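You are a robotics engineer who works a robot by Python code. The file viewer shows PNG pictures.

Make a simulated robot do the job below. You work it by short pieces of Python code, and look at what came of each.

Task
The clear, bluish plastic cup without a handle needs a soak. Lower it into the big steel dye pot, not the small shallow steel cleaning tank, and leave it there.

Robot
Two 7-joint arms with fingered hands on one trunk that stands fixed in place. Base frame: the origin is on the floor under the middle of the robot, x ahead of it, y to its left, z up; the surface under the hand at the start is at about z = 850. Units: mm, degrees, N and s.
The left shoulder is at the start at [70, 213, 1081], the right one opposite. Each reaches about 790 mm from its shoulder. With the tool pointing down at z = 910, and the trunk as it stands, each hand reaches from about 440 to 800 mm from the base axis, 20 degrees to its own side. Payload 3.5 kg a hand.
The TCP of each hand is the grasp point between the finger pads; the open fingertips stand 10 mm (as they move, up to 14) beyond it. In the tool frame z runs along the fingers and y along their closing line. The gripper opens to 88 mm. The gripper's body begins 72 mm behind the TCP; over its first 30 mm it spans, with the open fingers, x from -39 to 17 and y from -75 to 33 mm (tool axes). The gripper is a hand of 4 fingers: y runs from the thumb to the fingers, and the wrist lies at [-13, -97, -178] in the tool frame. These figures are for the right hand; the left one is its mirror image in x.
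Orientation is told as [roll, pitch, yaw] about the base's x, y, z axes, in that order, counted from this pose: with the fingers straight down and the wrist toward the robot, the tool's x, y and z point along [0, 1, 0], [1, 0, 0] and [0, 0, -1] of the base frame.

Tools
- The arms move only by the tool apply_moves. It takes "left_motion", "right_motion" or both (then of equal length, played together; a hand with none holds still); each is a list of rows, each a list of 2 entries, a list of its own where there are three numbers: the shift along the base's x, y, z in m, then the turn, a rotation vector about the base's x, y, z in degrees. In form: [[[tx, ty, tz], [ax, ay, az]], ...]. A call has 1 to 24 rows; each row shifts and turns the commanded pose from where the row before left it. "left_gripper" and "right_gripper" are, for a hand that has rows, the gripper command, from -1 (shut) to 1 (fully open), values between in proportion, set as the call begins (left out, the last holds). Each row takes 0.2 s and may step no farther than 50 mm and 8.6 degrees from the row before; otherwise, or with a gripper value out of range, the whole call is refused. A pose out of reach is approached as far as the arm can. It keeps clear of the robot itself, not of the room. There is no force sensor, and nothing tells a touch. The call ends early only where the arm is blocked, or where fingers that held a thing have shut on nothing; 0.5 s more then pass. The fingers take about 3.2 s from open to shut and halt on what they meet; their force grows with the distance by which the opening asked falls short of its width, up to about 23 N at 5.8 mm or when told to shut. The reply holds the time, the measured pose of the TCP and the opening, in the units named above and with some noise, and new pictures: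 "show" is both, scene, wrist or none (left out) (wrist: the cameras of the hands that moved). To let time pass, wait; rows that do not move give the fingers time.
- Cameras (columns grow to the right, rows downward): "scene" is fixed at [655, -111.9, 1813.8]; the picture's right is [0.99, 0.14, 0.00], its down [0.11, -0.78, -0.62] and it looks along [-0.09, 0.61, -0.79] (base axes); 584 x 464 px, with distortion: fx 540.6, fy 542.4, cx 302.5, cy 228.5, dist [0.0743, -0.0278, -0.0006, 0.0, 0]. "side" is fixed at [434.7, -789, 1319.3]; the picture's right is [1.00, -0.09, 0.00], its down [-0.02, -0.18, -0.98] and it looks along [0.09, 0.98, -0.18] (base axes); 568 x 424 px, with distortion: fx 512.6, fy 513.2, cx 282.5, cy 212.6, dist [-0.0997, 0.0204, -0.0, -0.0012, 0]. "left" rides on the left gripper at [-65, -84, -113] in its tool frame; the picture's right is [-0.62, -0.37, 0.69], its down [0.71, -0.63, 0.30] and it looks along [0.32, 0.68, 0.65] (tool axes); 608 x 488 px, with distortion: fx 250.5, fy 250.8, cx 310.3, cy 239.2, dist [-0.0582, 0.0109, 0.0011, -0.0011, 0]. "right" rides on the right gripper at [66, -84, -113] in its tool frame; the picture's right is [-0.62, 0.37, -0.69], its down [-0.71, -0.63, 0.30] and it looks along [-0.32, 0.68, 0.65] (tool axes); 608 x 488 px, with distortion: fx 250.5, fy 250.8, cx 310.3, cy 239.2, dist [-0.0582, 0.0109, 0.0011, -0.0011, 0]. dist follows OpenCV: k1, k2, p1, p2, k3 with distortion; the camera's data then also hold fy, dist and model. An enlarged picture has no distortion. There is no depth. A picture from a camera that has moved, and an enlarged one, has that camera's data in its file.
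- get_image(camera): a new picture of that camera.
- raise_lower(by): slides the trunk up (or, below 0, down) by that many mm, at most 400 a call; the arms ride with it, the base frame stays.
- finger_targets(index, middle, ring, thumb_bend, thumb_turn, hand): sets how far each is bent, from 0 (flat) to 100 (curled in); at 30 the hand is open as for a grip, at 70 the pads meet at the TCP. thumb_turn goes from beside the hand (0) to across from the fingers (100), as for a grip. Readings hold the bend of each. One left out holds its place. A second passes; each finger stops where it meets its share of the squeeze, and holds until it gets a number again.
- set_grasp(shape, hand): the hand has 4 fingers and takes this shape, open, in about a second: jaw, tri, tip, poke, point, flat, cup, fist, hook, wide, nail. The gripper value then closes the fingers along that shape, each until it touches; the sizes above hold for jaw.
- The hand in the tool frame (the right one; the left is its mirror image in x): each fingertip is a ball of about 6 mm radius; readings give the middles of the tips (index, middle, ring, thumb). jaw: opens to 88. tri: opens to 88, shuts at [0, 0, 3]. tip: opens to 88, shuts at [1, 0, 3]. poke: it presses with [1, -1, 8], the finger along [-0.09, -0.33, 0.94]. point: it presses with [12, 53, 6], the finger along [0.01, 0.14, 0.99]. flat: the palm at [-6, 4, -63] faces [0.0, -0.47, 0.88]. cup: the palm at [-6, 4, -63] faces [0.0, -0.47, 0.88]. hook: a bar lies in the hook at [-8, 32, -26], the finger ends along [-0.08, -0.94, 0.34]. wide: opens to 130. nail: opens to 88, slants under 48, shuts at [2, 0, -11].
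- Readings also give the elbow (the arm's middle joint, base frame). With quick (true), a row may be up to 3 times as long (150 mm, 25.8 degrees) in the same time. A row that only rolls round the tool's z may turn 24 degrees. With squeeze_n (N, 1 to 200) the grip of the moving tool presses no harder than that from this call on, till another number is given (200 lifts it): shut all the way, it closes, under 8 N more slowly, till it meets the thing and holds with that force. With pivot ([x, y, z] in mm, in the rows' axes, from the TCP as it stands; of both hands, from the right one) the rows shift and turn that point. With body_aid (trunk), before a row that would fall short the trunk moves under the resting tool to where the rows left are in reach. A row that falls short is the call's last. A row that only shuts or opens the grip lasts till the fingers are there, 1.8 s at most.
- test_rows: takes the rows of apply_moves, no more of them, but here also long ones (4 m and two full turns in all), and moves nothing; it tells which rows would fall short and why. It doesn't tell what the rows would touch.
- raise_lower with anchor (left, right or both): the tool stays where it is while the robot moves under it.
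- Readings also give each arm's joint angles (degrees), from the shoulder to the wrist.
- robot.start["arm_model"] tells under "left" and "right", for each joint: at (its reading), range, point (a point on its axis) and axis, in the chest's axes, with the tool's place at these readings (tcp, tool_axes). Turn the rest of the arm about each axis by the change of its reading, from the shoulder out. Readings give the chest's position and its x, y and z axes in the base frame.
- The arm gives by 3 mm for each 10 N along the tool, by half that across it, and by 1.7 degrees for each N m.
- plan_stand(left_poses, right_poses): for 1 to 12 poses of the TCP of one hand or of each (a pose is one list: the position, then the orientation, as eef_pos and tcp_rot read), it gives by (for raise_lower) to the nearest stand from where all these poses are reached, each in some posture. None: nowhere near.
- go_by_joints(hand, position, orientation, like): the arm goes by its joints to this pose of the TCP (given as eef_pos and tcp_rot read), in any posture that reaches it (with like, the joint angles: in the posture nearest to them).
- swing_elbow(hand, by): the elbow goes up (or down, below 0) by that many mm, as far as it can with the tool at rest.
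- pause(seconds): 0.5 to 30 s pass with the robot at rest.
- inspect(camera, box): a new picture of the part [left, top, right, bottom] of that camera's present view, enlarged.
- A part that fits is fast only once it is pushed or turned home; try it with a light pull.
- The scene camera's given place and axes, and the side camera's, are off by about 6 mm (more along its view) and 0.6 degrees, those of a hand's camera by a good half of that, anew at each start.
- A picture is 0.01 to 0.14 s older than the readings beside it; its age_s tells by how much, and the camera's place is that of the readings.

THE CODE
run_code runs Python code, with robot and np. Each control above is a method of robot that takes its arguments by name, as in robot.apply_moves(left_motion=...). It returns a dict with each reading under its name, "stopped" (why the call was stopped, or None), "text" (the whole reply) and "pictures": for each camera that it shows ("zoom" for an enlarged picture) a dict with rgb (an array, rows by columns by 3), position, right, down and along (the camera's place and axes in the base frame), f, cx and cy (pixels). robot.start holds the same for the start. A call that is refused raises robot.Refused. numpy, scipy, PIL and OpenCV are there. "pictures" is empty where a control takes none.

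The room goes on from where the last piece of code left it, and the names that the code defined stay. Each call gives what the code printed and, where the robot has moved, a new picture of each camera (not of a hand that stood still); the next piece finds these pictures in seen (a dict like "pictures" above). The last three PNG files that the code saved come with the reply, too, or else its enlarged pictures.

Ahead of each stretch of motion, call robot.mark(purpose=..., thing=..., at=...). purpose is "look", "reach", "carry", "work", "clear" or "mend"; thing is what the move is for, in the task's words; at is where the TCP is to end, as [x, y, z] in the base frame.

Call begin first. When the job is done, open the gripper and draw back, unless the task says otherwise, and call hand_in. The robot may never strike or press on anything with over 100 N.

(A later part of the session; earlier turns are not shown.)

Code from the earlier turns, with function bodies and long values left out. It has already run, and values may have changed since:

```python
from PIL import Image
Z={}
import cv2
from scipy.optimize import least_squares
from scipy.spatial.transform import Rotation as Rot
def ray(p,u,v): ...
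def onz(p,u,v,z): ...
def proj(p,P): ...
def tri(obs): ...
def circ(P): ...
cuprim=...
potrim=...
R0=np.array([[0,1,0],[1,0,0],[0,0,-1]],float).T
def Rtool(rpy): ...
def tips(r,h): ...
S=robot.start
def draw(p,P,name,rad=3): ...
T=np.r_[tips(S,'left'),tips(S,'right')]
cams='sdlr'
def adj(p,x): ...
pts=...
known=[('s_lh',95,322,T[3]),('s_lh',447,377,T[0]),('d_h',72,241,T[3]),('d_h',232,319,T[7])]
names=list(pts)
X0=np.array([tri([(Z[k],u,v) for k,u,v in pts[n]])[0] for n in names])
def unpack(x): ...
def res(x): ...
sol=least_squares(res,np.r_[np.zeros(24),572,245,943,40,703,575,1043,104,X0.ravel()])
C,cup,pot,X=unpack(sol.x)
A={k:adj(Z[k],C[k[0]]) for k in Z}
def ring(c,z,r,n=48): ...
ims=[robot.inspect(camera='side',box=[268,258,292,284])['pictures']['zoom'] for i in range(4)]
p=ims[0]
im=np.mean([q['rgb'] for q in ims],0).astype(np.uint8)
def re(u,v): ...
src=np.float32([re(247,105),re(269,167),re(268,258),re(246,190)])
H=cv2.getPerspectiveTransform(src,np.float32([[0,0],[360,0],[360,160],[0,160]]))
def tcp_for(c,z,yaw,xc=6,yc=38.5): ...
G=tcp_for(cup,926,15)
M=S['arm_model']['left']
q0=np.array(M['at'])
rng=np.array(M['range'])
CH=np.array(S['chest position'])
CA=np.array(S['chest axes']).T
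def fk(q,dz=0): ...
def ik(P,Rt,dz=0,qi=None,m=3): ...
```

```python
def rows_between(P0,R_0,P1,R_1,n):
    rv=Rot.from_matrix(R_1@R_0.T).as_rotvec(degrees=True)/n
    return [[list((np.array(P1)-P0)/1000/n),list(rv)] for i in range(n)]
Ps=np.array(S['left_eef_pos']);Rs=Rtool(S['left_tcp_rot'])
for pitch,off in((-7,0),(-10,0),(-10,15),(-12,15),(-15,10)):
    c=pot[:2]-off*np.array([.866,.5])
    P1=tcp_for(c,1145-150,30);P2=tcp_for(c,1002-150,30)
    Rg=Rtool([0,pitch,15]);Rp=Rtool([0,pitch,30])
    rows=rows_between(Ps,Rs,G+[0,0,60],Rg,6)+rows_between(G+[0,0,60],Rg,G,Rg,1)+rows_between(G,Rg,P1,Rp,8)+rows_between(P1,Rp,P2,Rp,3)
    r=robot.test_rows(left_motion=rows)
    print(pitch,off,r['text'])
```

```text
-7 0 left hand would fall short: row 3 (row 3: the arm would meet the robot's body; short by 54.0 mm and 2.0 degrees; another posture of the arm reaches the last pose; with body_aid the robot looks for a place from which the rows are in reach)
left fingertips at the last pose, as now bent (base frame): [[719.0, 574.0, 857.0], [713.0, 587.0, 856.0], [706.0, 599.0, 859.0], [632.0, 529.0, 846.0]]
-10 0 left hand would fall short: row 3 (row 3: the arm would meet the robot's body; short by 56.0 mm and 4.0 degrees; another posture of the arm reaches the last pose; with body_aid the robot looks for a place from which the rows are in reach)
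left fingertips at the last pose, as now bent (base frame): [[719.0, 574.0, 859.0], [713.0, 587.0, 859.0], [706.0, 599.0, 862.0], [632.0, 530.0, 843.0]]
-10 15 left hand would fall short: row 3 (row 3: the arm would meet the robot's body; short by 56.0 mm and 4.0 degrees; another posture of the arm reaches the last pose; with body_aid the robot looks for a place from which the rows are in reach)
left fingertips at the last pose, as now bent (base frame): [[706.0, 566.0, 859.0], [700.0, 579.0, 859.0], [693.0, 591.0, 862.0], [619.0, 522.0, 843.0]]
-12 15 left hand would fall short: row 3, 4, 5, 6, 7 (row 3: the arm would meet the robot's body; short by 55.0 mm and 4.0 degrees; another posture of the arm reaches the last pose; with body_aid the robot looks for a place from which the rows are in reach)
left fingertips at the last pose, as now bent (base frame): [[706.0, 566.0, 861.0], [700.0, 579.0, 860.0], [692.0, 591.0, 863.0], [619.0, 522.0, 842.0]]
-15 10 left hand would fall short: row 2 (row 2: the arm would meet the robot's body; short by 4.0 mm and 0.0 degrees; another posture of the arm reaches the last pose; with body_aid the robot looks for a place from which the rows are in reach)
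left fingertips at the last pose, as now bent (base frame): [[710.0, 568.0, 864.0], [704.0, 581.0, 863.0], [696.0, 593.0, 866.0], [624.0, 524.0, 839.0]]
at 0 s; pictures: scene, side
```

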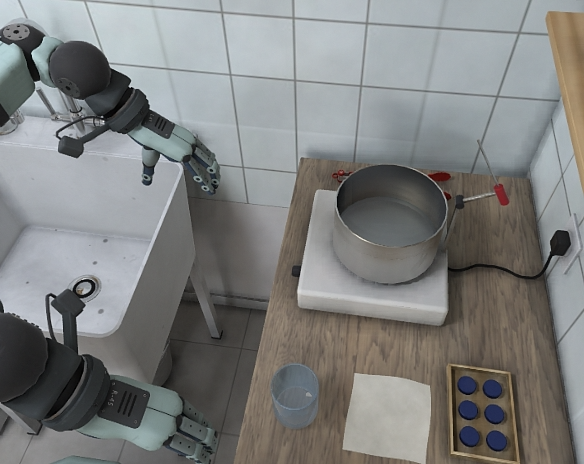

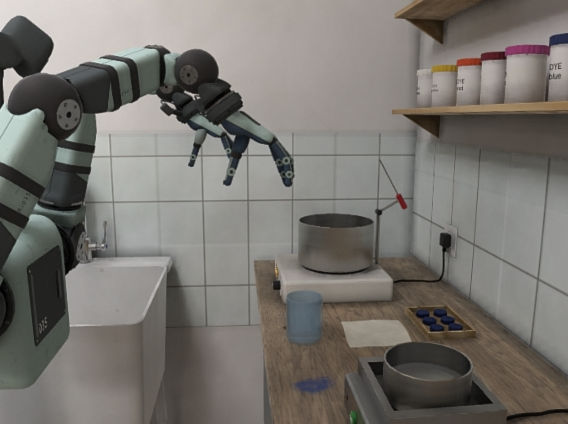

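```python
def bez(ctrl,n):
    ctrl=np.array(ctrl,float);t=np.linspace(0,1,400)[:,None]
    from math import comb
    k=len(ctrl)-1
    B=sum(comb(k,i)*t**i*(1-t)**(k-i)*ctrl[i] for i in range(k+1))
    s=np.r_[0,np.cumsum(np.linalg.norm(np.diff(B,axis=0),axis=1))]
    u=np.linspace(0,1,n+1);u=.45*u+.55*(u*u*(3-2*u))
    return np.array([np.interp(u*s[-1],s,B[:,j]) for j in range(3)]).T,u
def path_rows(Pts,u,R_0,R_1):
    rv=Rot.from_matrix(R_1@R_0.T).as_rotvec(degrees=True)
    return [[[float(a) for a in (Pts[i+1]-Pts[i])/1000],[float(a) for a in rv*(u[i+1]-u[i])]] for i in range(len(Pts)-1)]
for pitch,off in((-7,0),(-10,0),(-10,15),(-12,15)):
    c=pot[:2]-off*np.array([.866,.5])
    P1=tcp_for(c,1145-150,30);P2=tcp_for(c,1002-150,30)
    Rp=Rtool([0,pitch,30])
    rows=rows_between(Ps,Rs,P1,Rp,14)+rows_between(P1,Rp,P2,Rp,6)
    print(pitch,off,robot.test_rows(left_motion=rows)['text'].split('\n')[0])
for yaw in(0,15,30):
    Gp=tcp_for(cup,985,yaw);Rg=Rtool([0,-10,yaw])
    for name,ctrl in(('straight',[Ps,Gp]),('low',[Ps,[440,420,1080],[520,290,1030],Gp]),('fwd',[Ps,[520,400,1100],Gp+[0,20,60],Gp])):
        Pts,u=bez(ctrl,12)
        print(yaw,name,robot.test_rows(left_motion=path_rows(Pts,u,Rs,Rg))['text'].split('\n')[0])
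```

```text
-7 0 every row is in reach
-10 0 every row is in reach
-10 15 every row is in reach
-12 15 every row is in reach
0 straight left hand would fall short: row 6 (row 6: the arm would meet the robot's body; short by 24.0 mm and 1.0 degrees; another posture of the arm reaches the last pose; with body_aid the robot looks for a place from which the rows are in reach)
0 low left hand would fall short: row 8 (row 8: the arm would meet the robot's body; short by 23.0 mm and 1.0 degrees; another posture of the arm reaches the last pose; with body_aid the robot looks for a place from which the rows are in reach)
0 fwd left hand would fall short: row 8 (row 8: the arm would meet the robot's body; short by 23.0 mm and 1.0 degrees; another posture of the arm reaches the last pose; with body_aid the robot looks for a place from which the rows are in reach)
15 straight left hand would fall short: row 5, 7, 8 (row 5: the arm would meet the robot's body; short by 21.0 mm and 1.0 degrees; another posture of the arm reaches the last pose; with body_aid the robot looks for a place from which the rows are in reach)
15 low left hand would fall short: row 6 (row 6: the arm would meet the robot's body; short by 9.0 mm and 0.0 degrees; another posture of the arm reaches the last pose; with body_aid the robot looks for a place from which the rows are in reach)
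15 fwd left hand would fall short: row 7 (row 7: the arm would meet the robot's body; short by 36.0 mm and 2.0 degrees; another posture of the arm reaches the last pose; with body_aid the robot looks for a place from which the rows are in reach)
30 straight left hand would fall short: row 4, 5, 6, 7, 8, 9, 10, 11, 12 (row 4: the arm would meet the robot's body; short by 7.0 mm and 1.0 degrees; another posture of the arm reaches the last pose; with body_aid the robot looks for a place from which the rows are in reach)
30 low left hand would fall short: row 6, 8 (row 6: the arm would meet the robot's body; short by 37.0 mm and 3.0 degrees; another posture of the arm reaches the last pose; with body_aid the robot looks for a place from which the rows are in reach)
30 fwd left hand would fall short: row 6, 9 (row 6: the arm would meet the robot's body; short by 36.0 mm and 3.0 degrees; another posture of the arm reaches the last pose; with body_aid the robot looks for a place from which the rows are in reach)
at 0 s; pictures: scene, side
```

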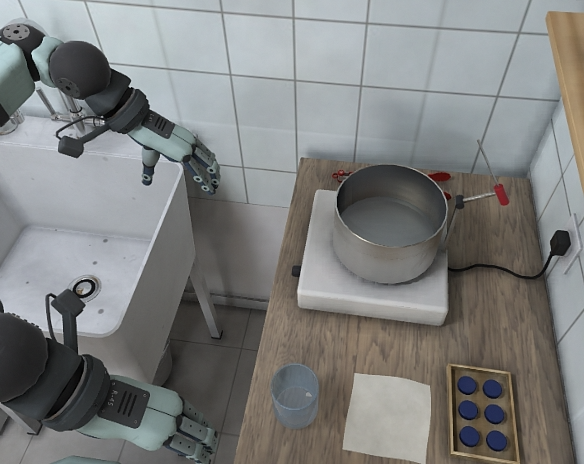

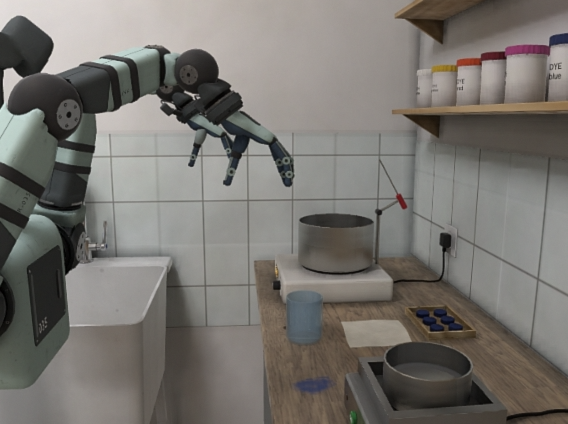

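```python
for yaw in(-45,-30,-20,-10):
    Gp=tcp_for(cup,985,yaw);Rg=Rtool([0,-8,yaw])
    for name,ctrl in(('straight',[Ps,Gp]),('low',[Ps,[440,420,1080],[520,320,1030],Gp])):
        Pts,u=bez(ctrl,12)
        rows=path_rows(Pts,u,Rs,Rg)+rows_between(Gp,Rg,Gp-[0,0,60],Rg,3)
        print(yaw,name,robot.test_rows(left_motion=rows)['text'].split('\n')[0][:140])
for dy in(-60,-120,-200):
  for yaw in(0,15):
    Gp=tcp_for(cup,985,yaw);Rg=Rtool([0,-8,yaw])
    Pts,u=bez([Ps,Gp],12)
    rows=path_rows(Pts,u,Rs,Rg)+rows_between(Gp,Rg,Gp-[0,0,60],Rg,3)
    rr=[[[0,dy/6000,0],[0,0,0]]]*6+[[[0,0,0],[0,0,0]]]*9
    print(dy,yaw,robot.test_rows(left_motion=rows,right_motion=rr)['text'].split('\n')[0][:140])
```

```text
-45 straight every row is in reach
-45 low every row is in reach
-30 straight every row is in reach
-30 low every row is in reach
-20 straight every row is in reach
-20 low every row is in reach
-10 straight every row is in reach
-10 low every row is in reach
-60 0 left hand would fall short: row 6 (row 6: the arm would meet the robot's body; short by 22.0 mm and 1.0 degrees; another posture of the arm 
-60 15 left hand would fall short: row 5 (row 5: the arm would meet the robot's body; short by 20.0 mm and 1.0 degrees; another posture of the arm 
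-120 0 left hand would fall short: row 6 (row 6: the arm would meet the robot's body; short by 22.0 mm and 1.0 degrees; another posture of the arm 
-120 15 left hand would fall short: row 5 (row 5: the arm would meet the robot's body; short by 20.0 mm and 1.0 degrees; another posture of the arm 
-200 0 left hand would fall short: row 6 (row 6: the arm would meet the robot's body; short by 22.0 mm and 1.0 degrees; another posture of the arm 
-200 15 left hand would fall short: row 5 (row 5: the arm would meet the robot's body; short by 20.0 mm and 1.0 degrees; another posture of the arm
at 0 s; pictures: scene, side
```

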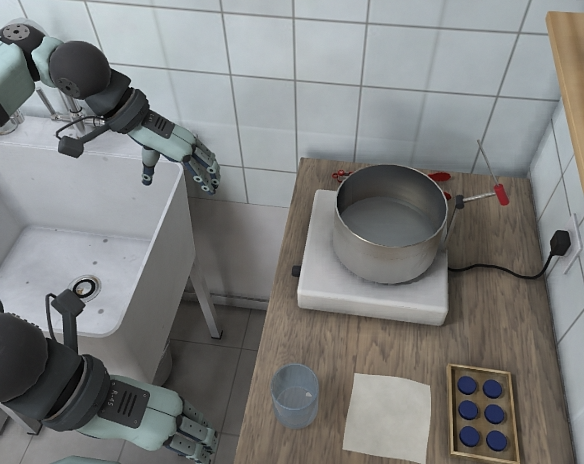

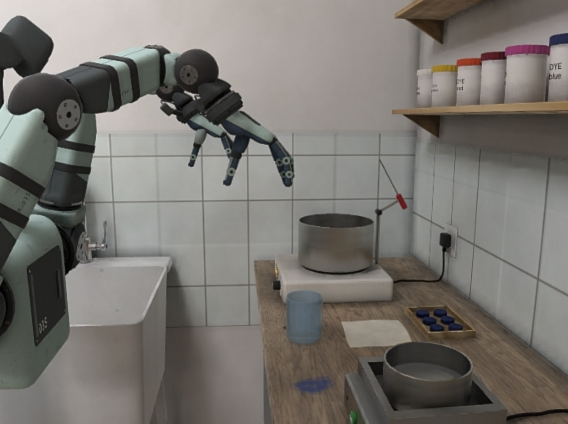

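```python
YAW=-20;PIT=-8
Rg=Rtool([0,PIT,YAW])
Gp=tcp_for(cup,978,YAW)
Pts,u=bez([Ps,Gp+[-15,15,90],Gp],12)
rows=path_rows(Pts,u,Rs,Rg)
t=robot.test_rows(left_motion=rows+rows_between(Gp,Rg,Gp-[0,0,55],Rg,3))['text'];print(Gp,t)
def brief(r): print({k:r[k] for k in r if k.startswith('left') or k in('stopped','time_s','chest position')})
if t.startswith('every'):
    robot.mark(purpose='reach',thing='clear bluish plastic cup',at=[float(a) for a in tcp_for(cup,926,YAW)])
    r=robot.apply_moves(left_motion=rows,left_gripper=0.1);brief(r)
    Pc=Gp.copy();Rc=Rg.copy()
    def zoom(cam,box):
        p=robot.inspect(camera=cam,box=box)['pictures']['zoom']
        return adj(p,C[{'scene':'s','side':'d'}[cam]]) if cam in('scene','side') else p
    T=tips(r,'left');print(T)
    draw(zoom('side',[235,235,355,355]),np.r_[T,ring(cup,cup[2],cup[3])],'a',2)
    draw(zoom('scene',[215,310,345,440]),np.r_[T,ring(cup,cup[2],cup[3])],'b',2)
    draw(zoom('left',[230,170,450,400]),np.r_[T,ring(cup,cup[2],cup[3])],'c',2)
```

```text
[536.  250.8 978. ] every row is in reach
left fingertips at the last pose, as now bent (base frame): [[579.0, 228.0, 930.0], [584.0, 241.0, 929.0], [589.0, 254.0, 932.0], [488.0, 267.0, 917.0]]
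{'stopped': None, 'time_s': 3.4, 'left_eef_pos': [533.9, 250.6, 978.7], 'left_tcp_rot': [-0.1, -8.0, -19.6], 'left_finger_gap': 47.7, 'left_shape': 'jaw', 'left_bend': [48.0, 48.0, 48.0, 49.0, 100.0], 'left_fingertips': [[-4.7, 30.5, 2.8], [8.3, 30.4, 2.6], [23.3, 31.3, 0.1], [-0.1, -29.5, 2.9]], 'left_joint angles': [145.5, -12.0, -40.5, 111.3, -55.8, 3.4, -17.2], 'left_elbow': [255.1, 171.6, 1310.7], "left joints allow a turn about the tool's z of": [90.0, -10.0], 'chest position': [2.7, 0.7, 1080.5]}
[[561.1 235.9 980.2]
 [565.4 248.2 980.3]
 [570.9 262.1 982.9]
 [506.7 260.2 971.7]]
at 3 s; pictures: scene, left, side, a.png, b.png, c.png
```

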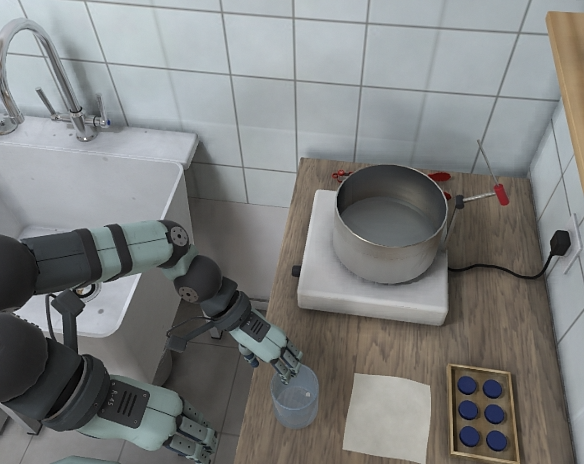

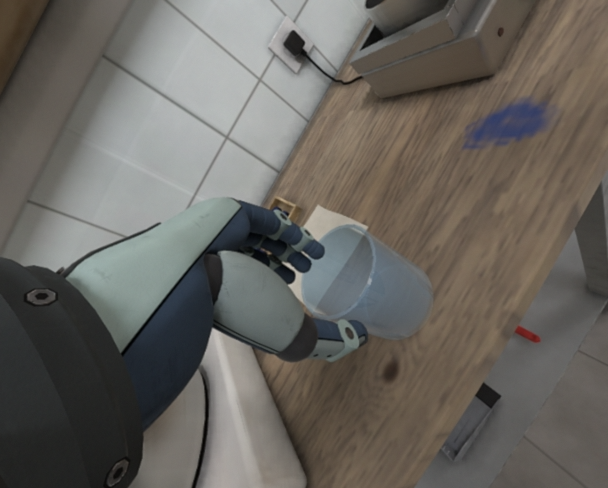

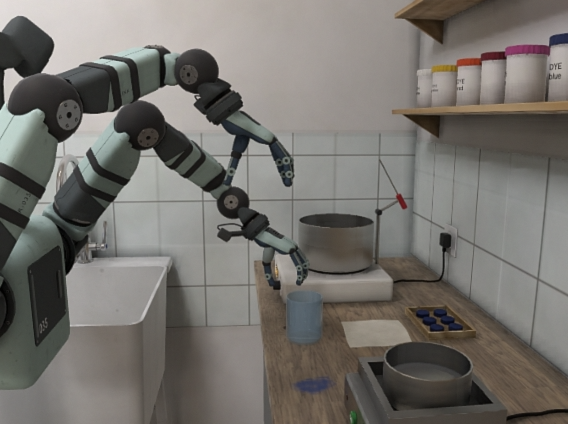

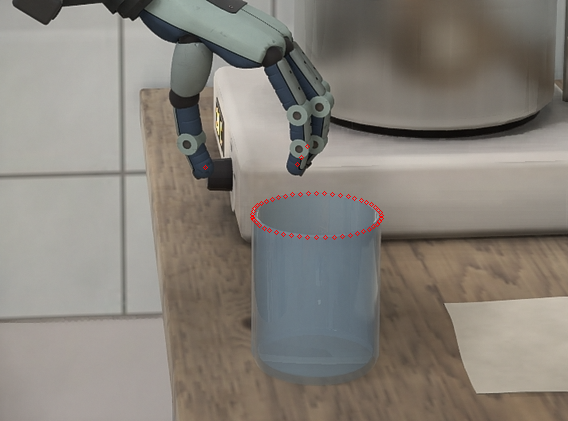

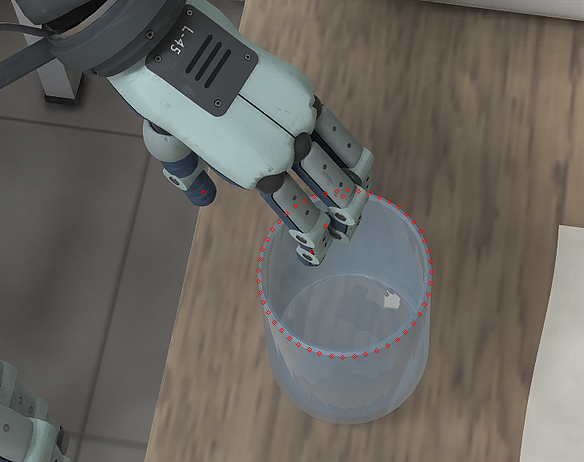

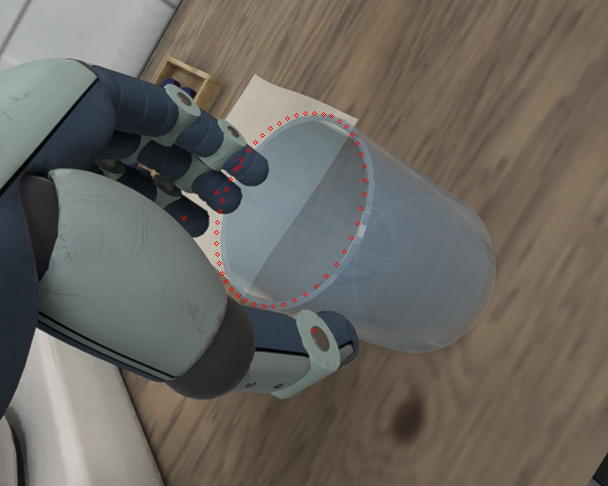

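```python
G=tcp_for(cup,926,YAW)+[1.5,0,0]
Pts,u=bez([Pc,G],5)
rows=path_rows(Pts,u,Rc,Rc)
cp=pot[:2]-8*np.array([.866,.5])
Rp=Rtool([0,PIT,25])
P1=tcp_for(cp,1148-160,25)
Q,uu=bez([G,G+[15,70,70],P1+[-50,-100,0],P1],14)
t=robot.test_rows(left_motion=rows+path_rows(Q,uu,Rc,Rp)+rows_between(P1,Rp,P1-[0,0,150],Rp,5))['text'];print(t)
if t.startswith('every'):
    r=robot.apply_moves(left_motion=rows);brief(r);Pc=G.copy()
    if r['stopped'] is None:
        r=robot.apply_moves(left_motion=[[[0,0,0],[0,0,0]]],left_gripper=-1,squeeze_n=16);brief(r)
    T=tips(r,'left');print(T)
    draw(zoom('side',[245,255,355,355]),np.r_[T,ring(cup,cup[2],cup[3])],'a',1)
    draw(zoom('scene',[225,320,345,440]),np.r_[T,ring(cup,cup[2],cup[3])],'b',1)
    Lg=zoom('left',[230,170,450,400]);draw(Lg,np.r_[T,ring(cup,cup[2],cup[3])],'c',1)
```

```text
every row is in reach
left fingertips at the last pose, as now bent (base frame): [[695.0, 561.0, 841.0], [689.0, 574.0, 841.0], [683.0, 587.0, 844.0], [639.0, 541.0, 833.0]]
{'stopped': None, 'time_s': 4.8, 'left_eef_pos': [536.2, 250.7, 929.5], 'left_tcp_rot': [-0.1, -8.0, -19.6], 'left_finger_gap': 47.7, 'left_shape': 'jaw', 'left_bend': [48.0, 48.0, 48.0, 49.0, 100.0], 'left_fingertips': [[-4.7, 30.5, 2.8], [8.3, 30.4, 2.6], [23.3, 31.3, 0.1], [-0.1, -29.5, 2.9]], 'left_joint angles': [139.3, -10.1, -38.2, 112.5, -53.9, 10.4, -21.0], 'left_elbow': [279.4, 178.6, 1289.3], "left joints allow a turn about the tool's z of": [100.0, -10.0], 'chest position': [2.8, 0.7, 1080.5]}
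{'stopped': None, 'time_s': 7.1, 'left_eef_pos': [535.7, 250.5, 929.7], 'left_tcp_rot': [-0.1, -7.9, -19.6], 'left_finger_gap': 0.0, 'left_shape': 'jaw', 'left_bend': [70.0, 71.0, 70.0, 69.0, 100.0], 'left_fingertips': [[-5.5, 4.6, 3.6], [9.2, 3.2, 1.9], [22.6, 5.7, -0.5], [-1.1, -8.0, 3.0]], 'left_joint angles': [139.4, -10.2, -38.2, 112.6, -53.9, 10.3, -21.0], 'left_elbow': [276.7, 180.1, 1292.2], "left joints allow a turn about the tool's z of": [100.0, -10.0], 'chest position': [2.8, 0.7, 1080.5]}
[[538.6 243.6 926.8]
 [542.  258.  928.2]
 [548.5 269.9 930.9]
 [528.3 252.  925.6]]
at 7 s; pictures: scene, left, side, a.png, b.png, c.png
```

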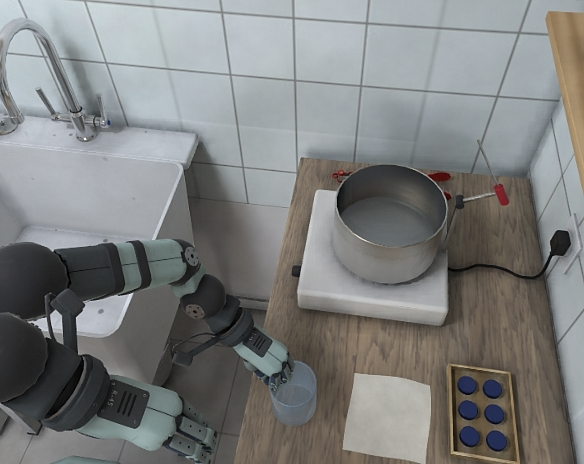

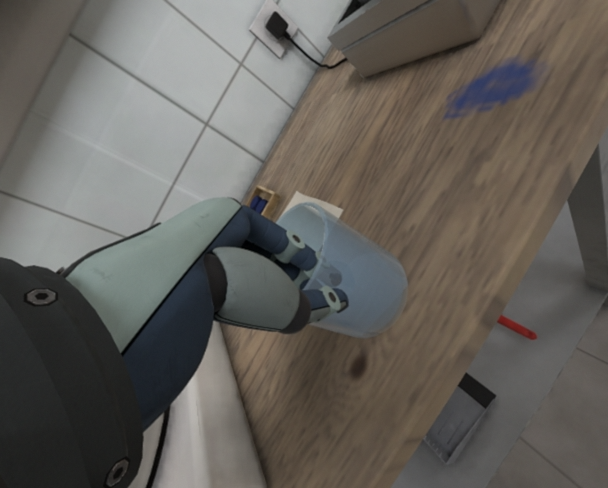

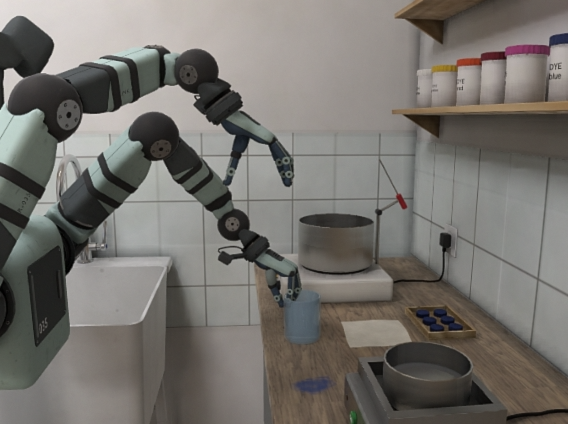

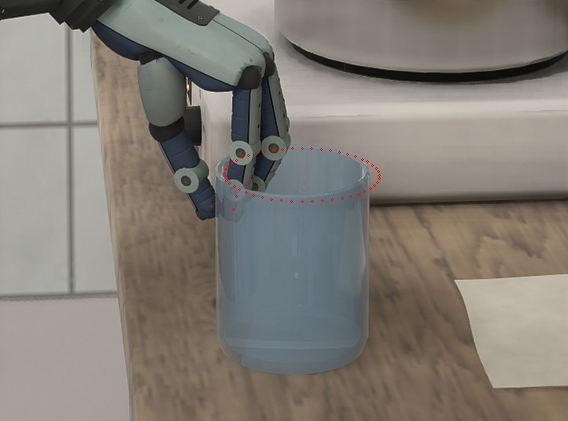

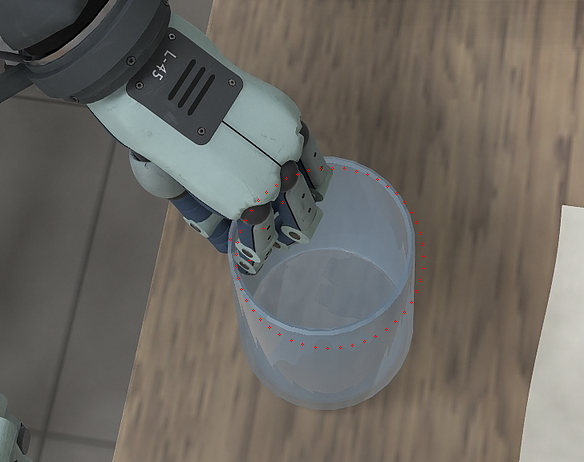

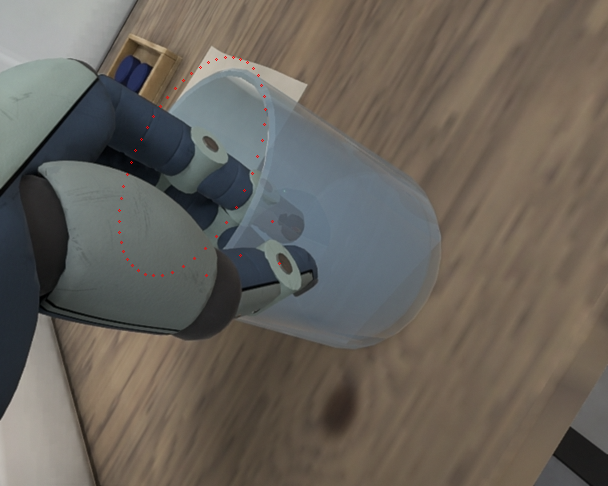

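```python
Rgrasp=r
robot.mark(purpose='carry',thing='clear bluish plastic cup',at=[float(a) for a in tcp_for(cp,1005,25)])
r=robot.raise_lower(by=160);brief(r)
Pc=Pc+[0,0,160]
T=tips(r,'left');print(T)
D1=zoom('side',[245,180,355,280]);draw(D1,T,'a',1)
S1=zoom('scene',[215,270,345,400]);draw(S1,T,'b',1)
L1=zoom('left',[230,170,450,400]);draw(L1,T,'c',1)
```

```text
{'stopped': None, 'time_s': 9.6, 'left_eef_pos': [536.6, 250.1, 1088.2], 'left_tcp_rot': [-0.1, -7.9, -19.6], 'left_finger_gap': 0.0, 'left_shape': 'jaw', 'left_bend': [69.0, 72.0, 71.0, 70.0, 100.0], 'left_fingertips': [[-0.8, 3.5, 3.8], [8.8, 2.7, 1.3], [22.0, 3.9, -0.6], [-0.5, -6.2, 2.7]], 'left_joint angles': [139.1, -10.4, -38.5, 112.7, -54.2, 10.5, -20.9], 'left_elbow': [277.5, 175.6, 1447.5], 'chest position': [4.0, 2.1, 1241.0]}
[[ 540.1  248.  1084.9]
 [ 542.2  257.4 1087.3]
 [ 547.5  269.6 1089.3]
 [ 531.   251.6 1084.7]]
at 10 s; pictures: scene, right, left, side, a.png, b.png, c.png
```

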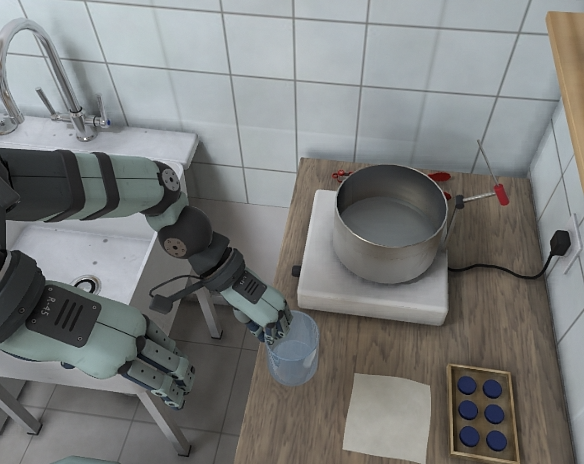

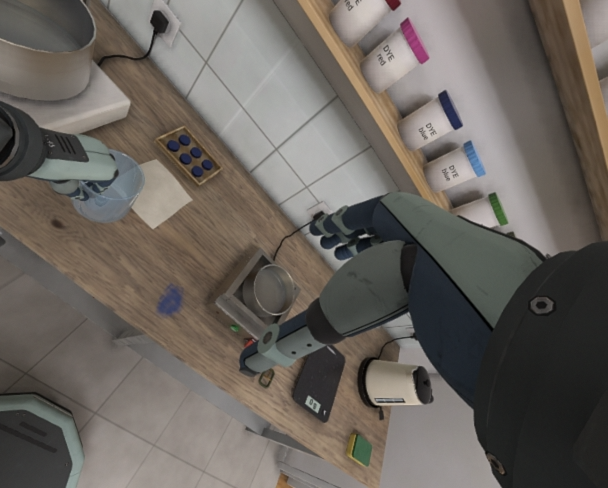

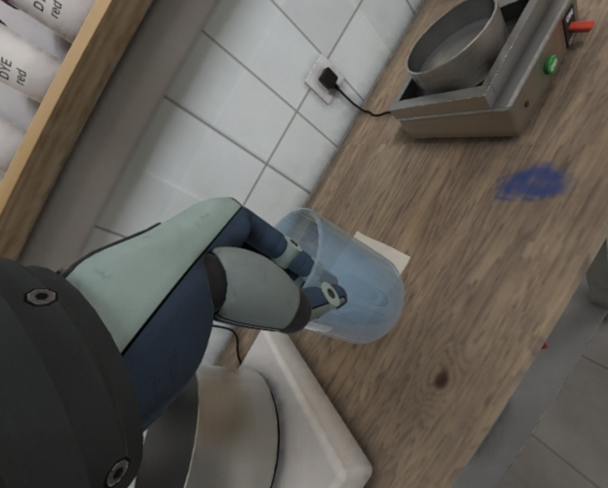

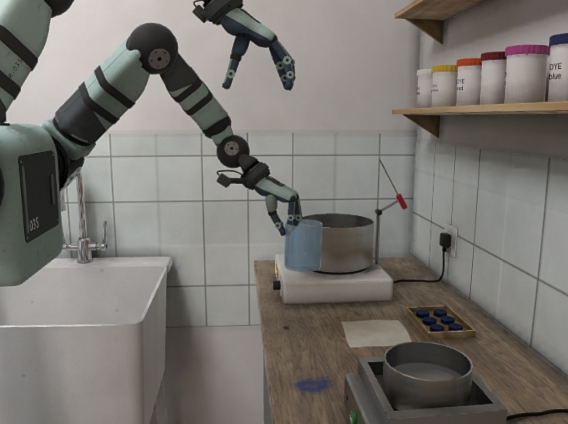

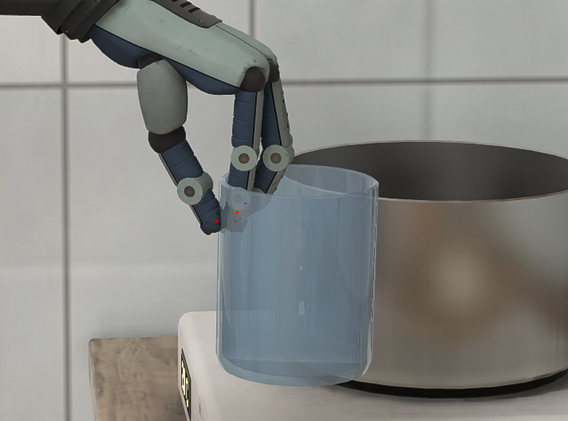

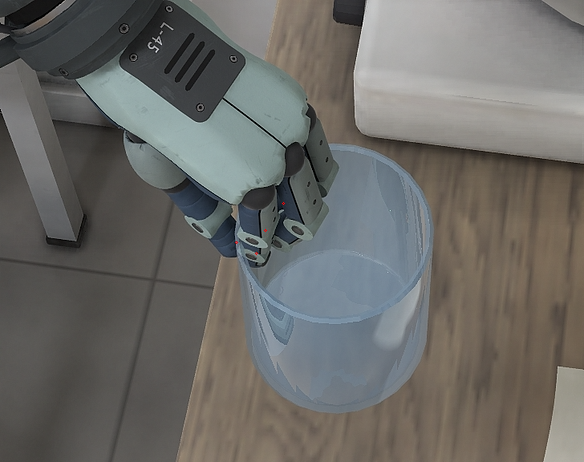

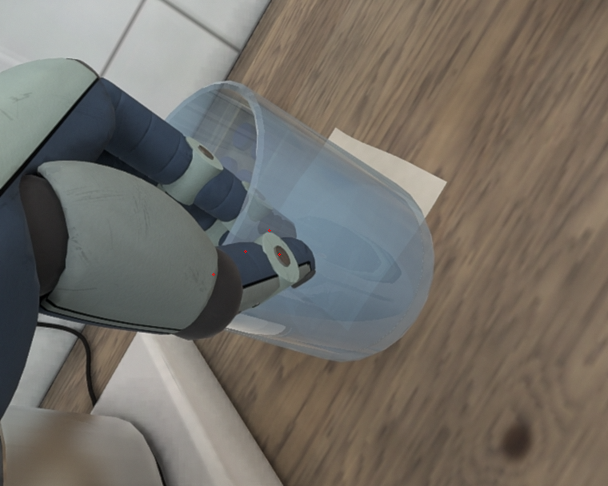

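```python
def cupring(x,h,rad,n=360):
    Rm=Rot.from_rotvec(np.radians([x[3],x[4],0])).as_matrix()
    return x[:3]+ring([0,0],-h,rad,n)@Rm.T
def fitcup(x0,rimobs,silobs):
    def f(x):
        e=[]
        for p,L in rimobs:
            c=proj(p,cupring(x,0,39.7)).astype(np.float32);s=np.linalg.norm(x[:3]-p['position'])/p['f']
            e+=[cv2.pointPolygonTest(c,(float(u),float(v)),True)*s for u,v in L]
        for p,L in silobs:
            c=cv2.convexHull(proj(p,np.r_[cupring(x,0,39.7),cupring(x,88,39.7),cupring(x,94.7,35.5)]).astype(np.float32));s=np.linalg.norm(x[:3]-p['position'])/p['f']
            e+=[cv2.pointPolygonTest(c,(float(u),float(v)),True)*s for u,v in L]
        return np.array(e)
    def J(x): return np.array([(f(x+d*.1)-f(x-d*.1))/.2 for d in np.eye(5)]).T
    s=least_squares(f,np.array(x0,float),jac=J);return s.x,np.std(s.fun)
x,e=fitcup([572,248,1103,0,2],[(S1,[(433,235),(340,322),(350,146),(405,172),(405,297),(270,297),(239,255)]),(D1,[(379,184),(310,165),(221,180)])],
 [(S1,[(340,412),(400,388),(275,388),(427,330)]),(D1,[(300,387),(373,350),(217,340),(376,270),(219,270),(240,378),(350,381)])])
print(x,e)
Pm=np.array(r['left_eef_pos']);Rm=Rtool(r['left_tcp_rot'])
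rim_t=Rm.T@(x[:3]-Pm);ax_t=Rm.T@Rot.from_rotvec(np.radians([x[3],x[4],0])).apply([0,0,1]);print(rim_t,ax_t)
allr=np.r_[cupring(x,0,39.7,48),cupring(x,94.7,35.5,48)]
draw(D1,allr,'a',1);draw(S1,allr,'b',1);draw(L1,allr,'c',1)
Rp=Rtool([0,PIT,22]);a=Rp@ax_t;w=np.cross(a,[0,0,1]);Rp=Rot.from_rotvec(w).as_matrix()@Rp
print(Rot.from_matrix(Rp@R0.T).as_euler('xyz',degrees=True))
P1=np.r_[cp,1042+30+94.7]-Rp@rim_t;print(P1)
Q,uu=bez([Pc,Pc+[15,70,75],P1+[-50,-110,3],P1],16)
rows=path_rows(Q,uu,Rc,Rp)
rv=Rot.from_matrix(Rp@Rc.T).as_rotvec()
for q,s in zip(Q,uu):
    Rq=Rot.from_rotvec(rv*s).as_matrix()@Rc;b=q+Rq@(rim_t-94.7*ax_t);print(b,round(np.hypot(*(b[:2]-pot[:2]))))
print(robot.test_rows(left_motion=rows+rows_between(P1,Rp,P1-[0,0,150],Rp,5))['text'])
```

```text
[ 572.9  253.4 1102.6    0.4    1.1] 0.5565419367817889
[15.2 34.8 -9.7] [-0.   0.2 -1. ]
[-0.1 -9.  22. ]
[ 674.8  549.3 1151.7]
[ 572.2  254.5 1005.7] 352
[ 574.1  263.6 1014. ] 343
[ 577.4  276.5 1024. ] 330
[ 582.4  292.9 1034.6] 313
[ 589.2  312.5 1044.7] 292
[ 597.6  334.9 1053.4] 268
[ 607.5  359.2 1060.5] 242
[ 618.4  384.7 1065.8] 214
[ 629.8  410.9 1069.4] 185
[ 641.3  437.1 1071.7] 157
[ 652.6  462.7 1073. ] 129
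[ 663.3  487.2 1073.4] 102
[ 673.1  510.2 1073.4] 77
[ 681.8  531.  1073.1] 55
[ 689.2  549.3 1072.7] 35
[ 695.1  564.4 1072.3] 19
[ 699.5  575.7 1072. ] 8
every row is in reach
left fingertips at the last pose, as now bent (base frame): [[677.0, 549.0, 1001.0], [671.0, 558.0, 1003.0], [668.0, 570.0, 1005.0], [668.0, 545.0, 1002.0]]
at 10 s; pictures: scene, side, a.png, b.png, c.png
```

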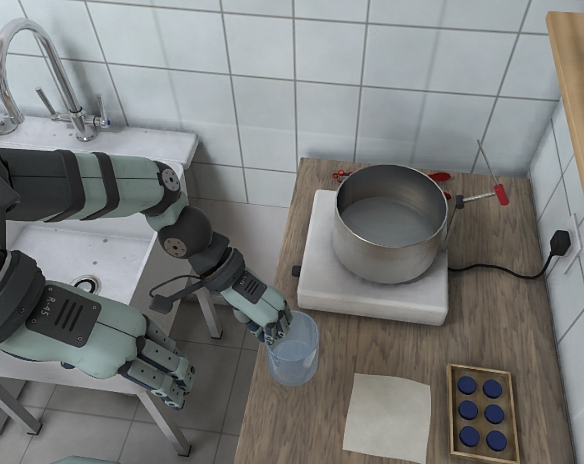

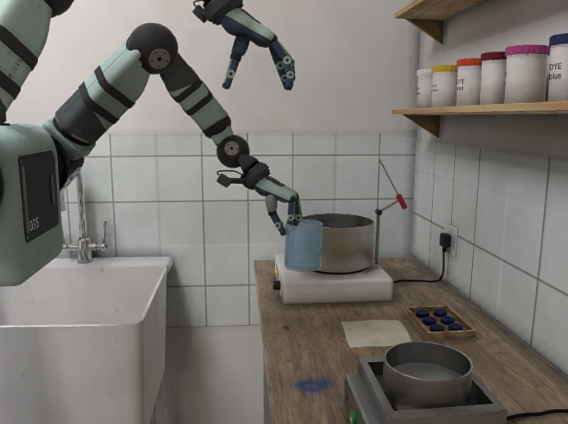

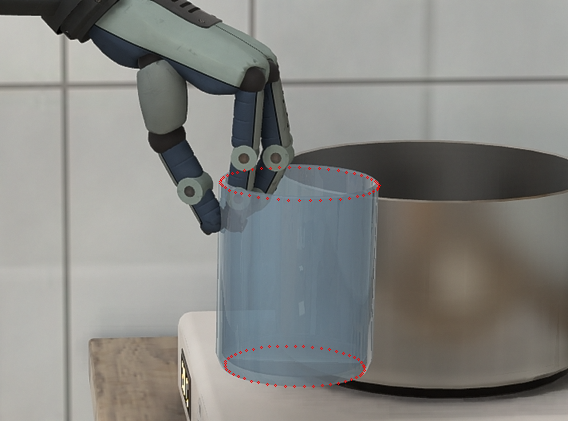

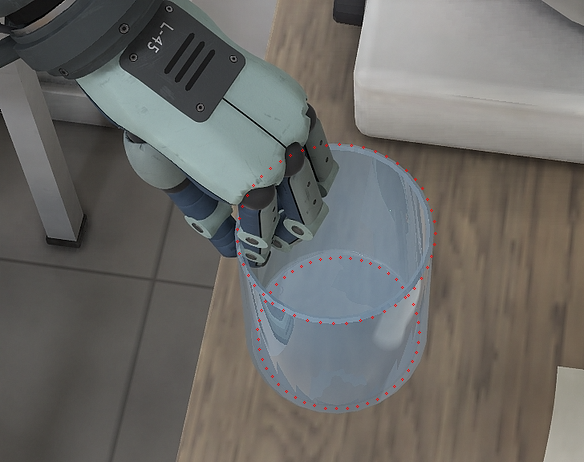

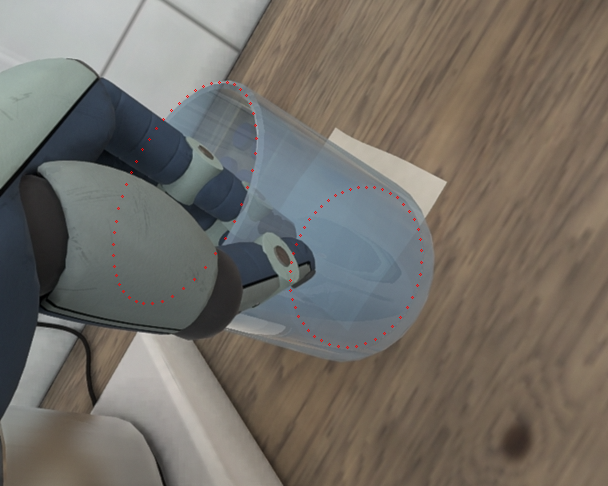

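```python
robot.mark(purpose='carry',thing='clear bluish plastic cup',at=[float(P1[0]),float(P1[1]),1006.])
r=robot.apply_moves(left_motion=rows);brief(r)
Pc=P1.copy();Rc=Rp.copy()
def pred(r):
    Pm=np.array(r['left_eef_pos']);Rm=Rtool(r['left_tcp_rot']);a=Rm@ax_t
    return np.r_[Pm+Rm@rim_t,np.degrees(np.cross([0,0,1],a))[:2]]
x=pred(r);print(x)
allr=np.r_[cupring(x,0,39.7,48),cupring(x,94.7,35.5,48),ring(pot,pot[2],pot[3])]
D2=zoom('side',[270,140,400,280]);draw(D2,allr,'a',1)
S2=zoom('scene',[315,130,465,290]);draw(S2,allr,'b',1)
L2=zoom('left',[200,130,500,420]);draw(L2,allr,'c',1)
```

```text
{'stopped': None, 'time_s': 14.0, 'left_eef_pos': [673.1, 546.8, 1157.3], 'left_tcp_rot': [-0.3, -9.1, 22.0], 'left_finger_gap': 0.0, 'left_shape': 'jaw', 'left_bend': [70.0, 71.0, 71.0, 70.0, 100.0], 'left_fingertips': [[-0.8, 3.5, 3.8], [8.7, 2.7, 2.3], [23.3, 3.8, 0.2], [1.6, -5.7, 2.5]], 'left_joint angles': [119.0, 25.2, -36.3, 36.9, -29.8, -27.2, 19.0], 'left_elbow': [308.7, 354.1, 1347.2], "left joints allow a turn about the tool's z of": [10.0, -50.0], 'chest position': [5.7, 3.1, 1242.1]}
[ 697.8  573.3 1172.3   -0.2   -0.2]
at 14 s; pictures: scene, left, side, a.png, b.png, c.png
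```

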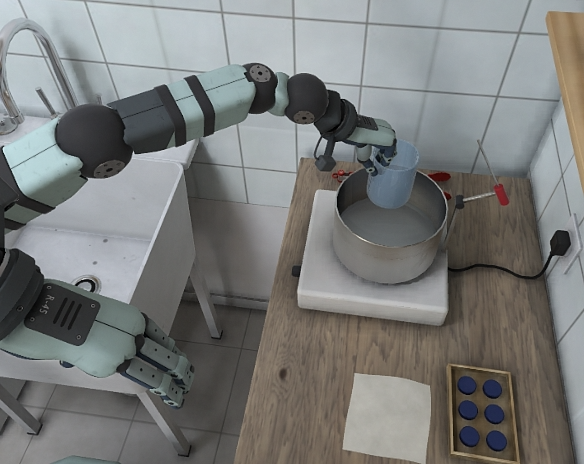

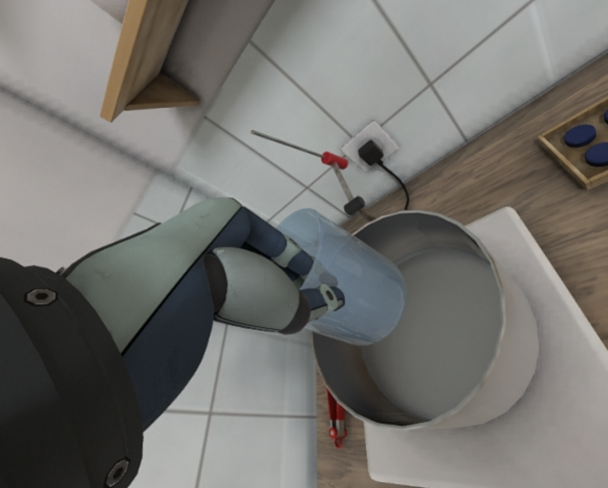

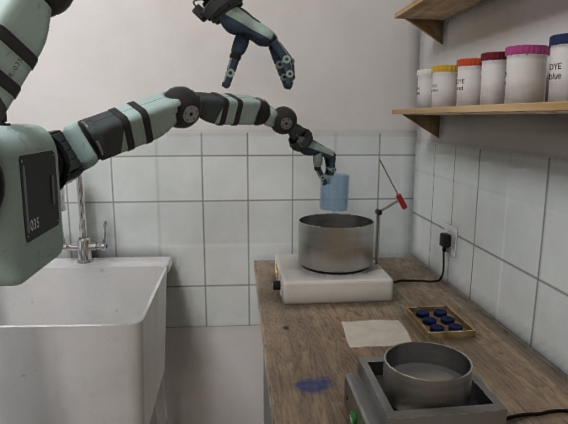

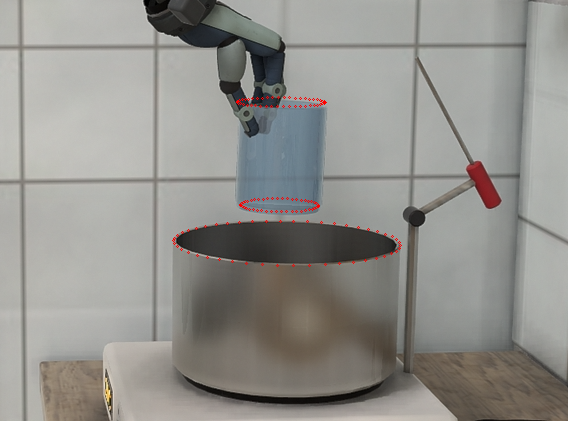

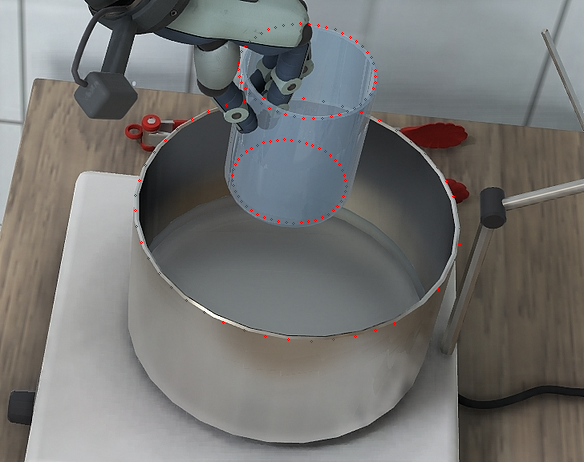

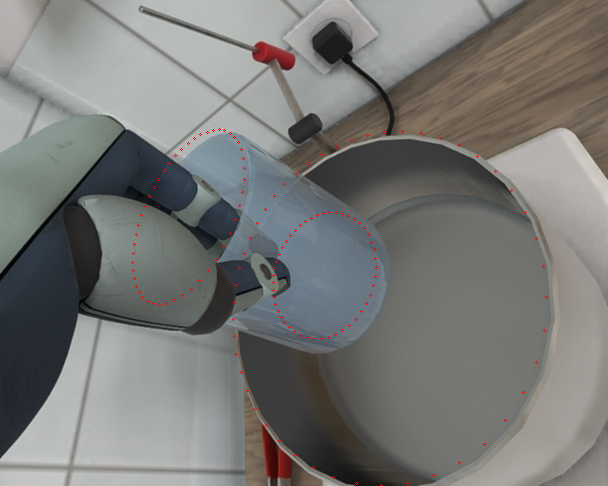

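```python
def stretch(p,name,lo,hi):
    Image.fromarray(np.clip((p['rgb'].astype(float)-lo)/(hi-lo)*255,0,255).astype(np.uint8)).save(name+'.png')
L3=zoom('left',[350,225,520,430]);stretch(L3,'a',50,150)
S3=zoom('scene',[370,185,450,250]);stretch(S3,'b',60,170)
D3=zoom('side',[290,250,340,285]);stretch(D3,'c',0,200)
```

```text
at 14 s; pictures: a.png, b.png, c.png
```

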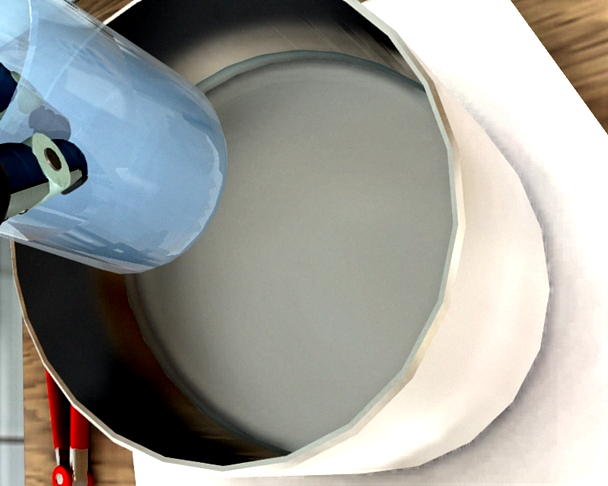

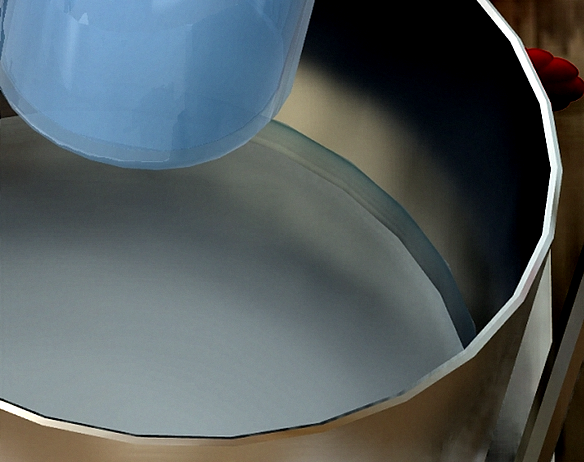

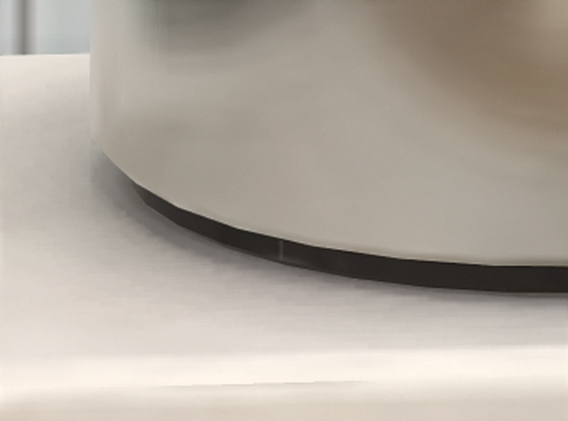

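```python
from scipy.optimize import brentq
def zat(p,u,v,c,rad,lo=880,hi=1000):
    return round(brentq(lambda z:np.hypot(*(onz(p,u,v,z)[:2]-c[:2]))-rad,lo,hi),1)
rimL=np.array([onz(L3,u,v,pot[2]) for u,v in[(366,0),(408,42),(440,95),(462,165),(464,225),(448,295),(415,370),(367,425),(300,460),(222,470),(150,458),(88,422),(42,365),(18,300)]])
cl=circ(rimL);print('rim from left',np.round(cl,1))
print('inner rim r',[round(np.hypot(*(onz(S3,u,v,pot[2])[:2]-pot[:2])),1) for u,v in[(550,170),(561,170),(541,105),(551,103)]])
print('liq L',[zat(L3,u,v,cl,101) for u,v in[(310,50),(230,67),(400,72),(128,290),(170,378),(230,430)]])
print('floor L',[zat(L3,u,v,cl,101) for u,v in[(310,60),(240,73),(370,69)]])
print('liq S',[zat(S3,u,v,pot,101) for u,v in[(275,119),(345,160),(410,217),(465,305)]])
print('floor S',[zat(S3,u,v,pot,101) for u,v in[(265,146),(335,187),(398,238),(440,292)]])
print('cup floor',zat(A['s_cup'],290,195,cup,37,830,900),zat(A['r_cup'],270,232,cup,37,830,900))
print('outer',[ (z,round(np.hypot(*(onz(D3,520,265,z)[:2]-pot[:2])))) for z in range(918,930,2)])
L4=zoom('left',[395,235,495,290]);stretch(L4,'a',40,160)
S4=zoom('scene',[400,198,445,238]);stretch(S4,'b',60,150)
```

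```text
rim from left [703.8 577.7 106.    0.5]
inner rim r [np.float64(101.5), np.float64(104.3), np.float64(102.0), np.float64(104.8)]
liq L [942.0, 941.5, 943.4, 947.3, 952.7, 957.7]
floor L [926.4, 930.0, 922.7]
liq S [948.8, 947.8, 947.5, 947.1]
floor S [935.9, 934.6, 935.4, 936.0]
cup floor 851.5 850.6
outer [(918, 85), (920, 92), (922, 98), (924, 105), (926, 111), (928, 118)]
at 14 s; pictures: a.png, b.png
```

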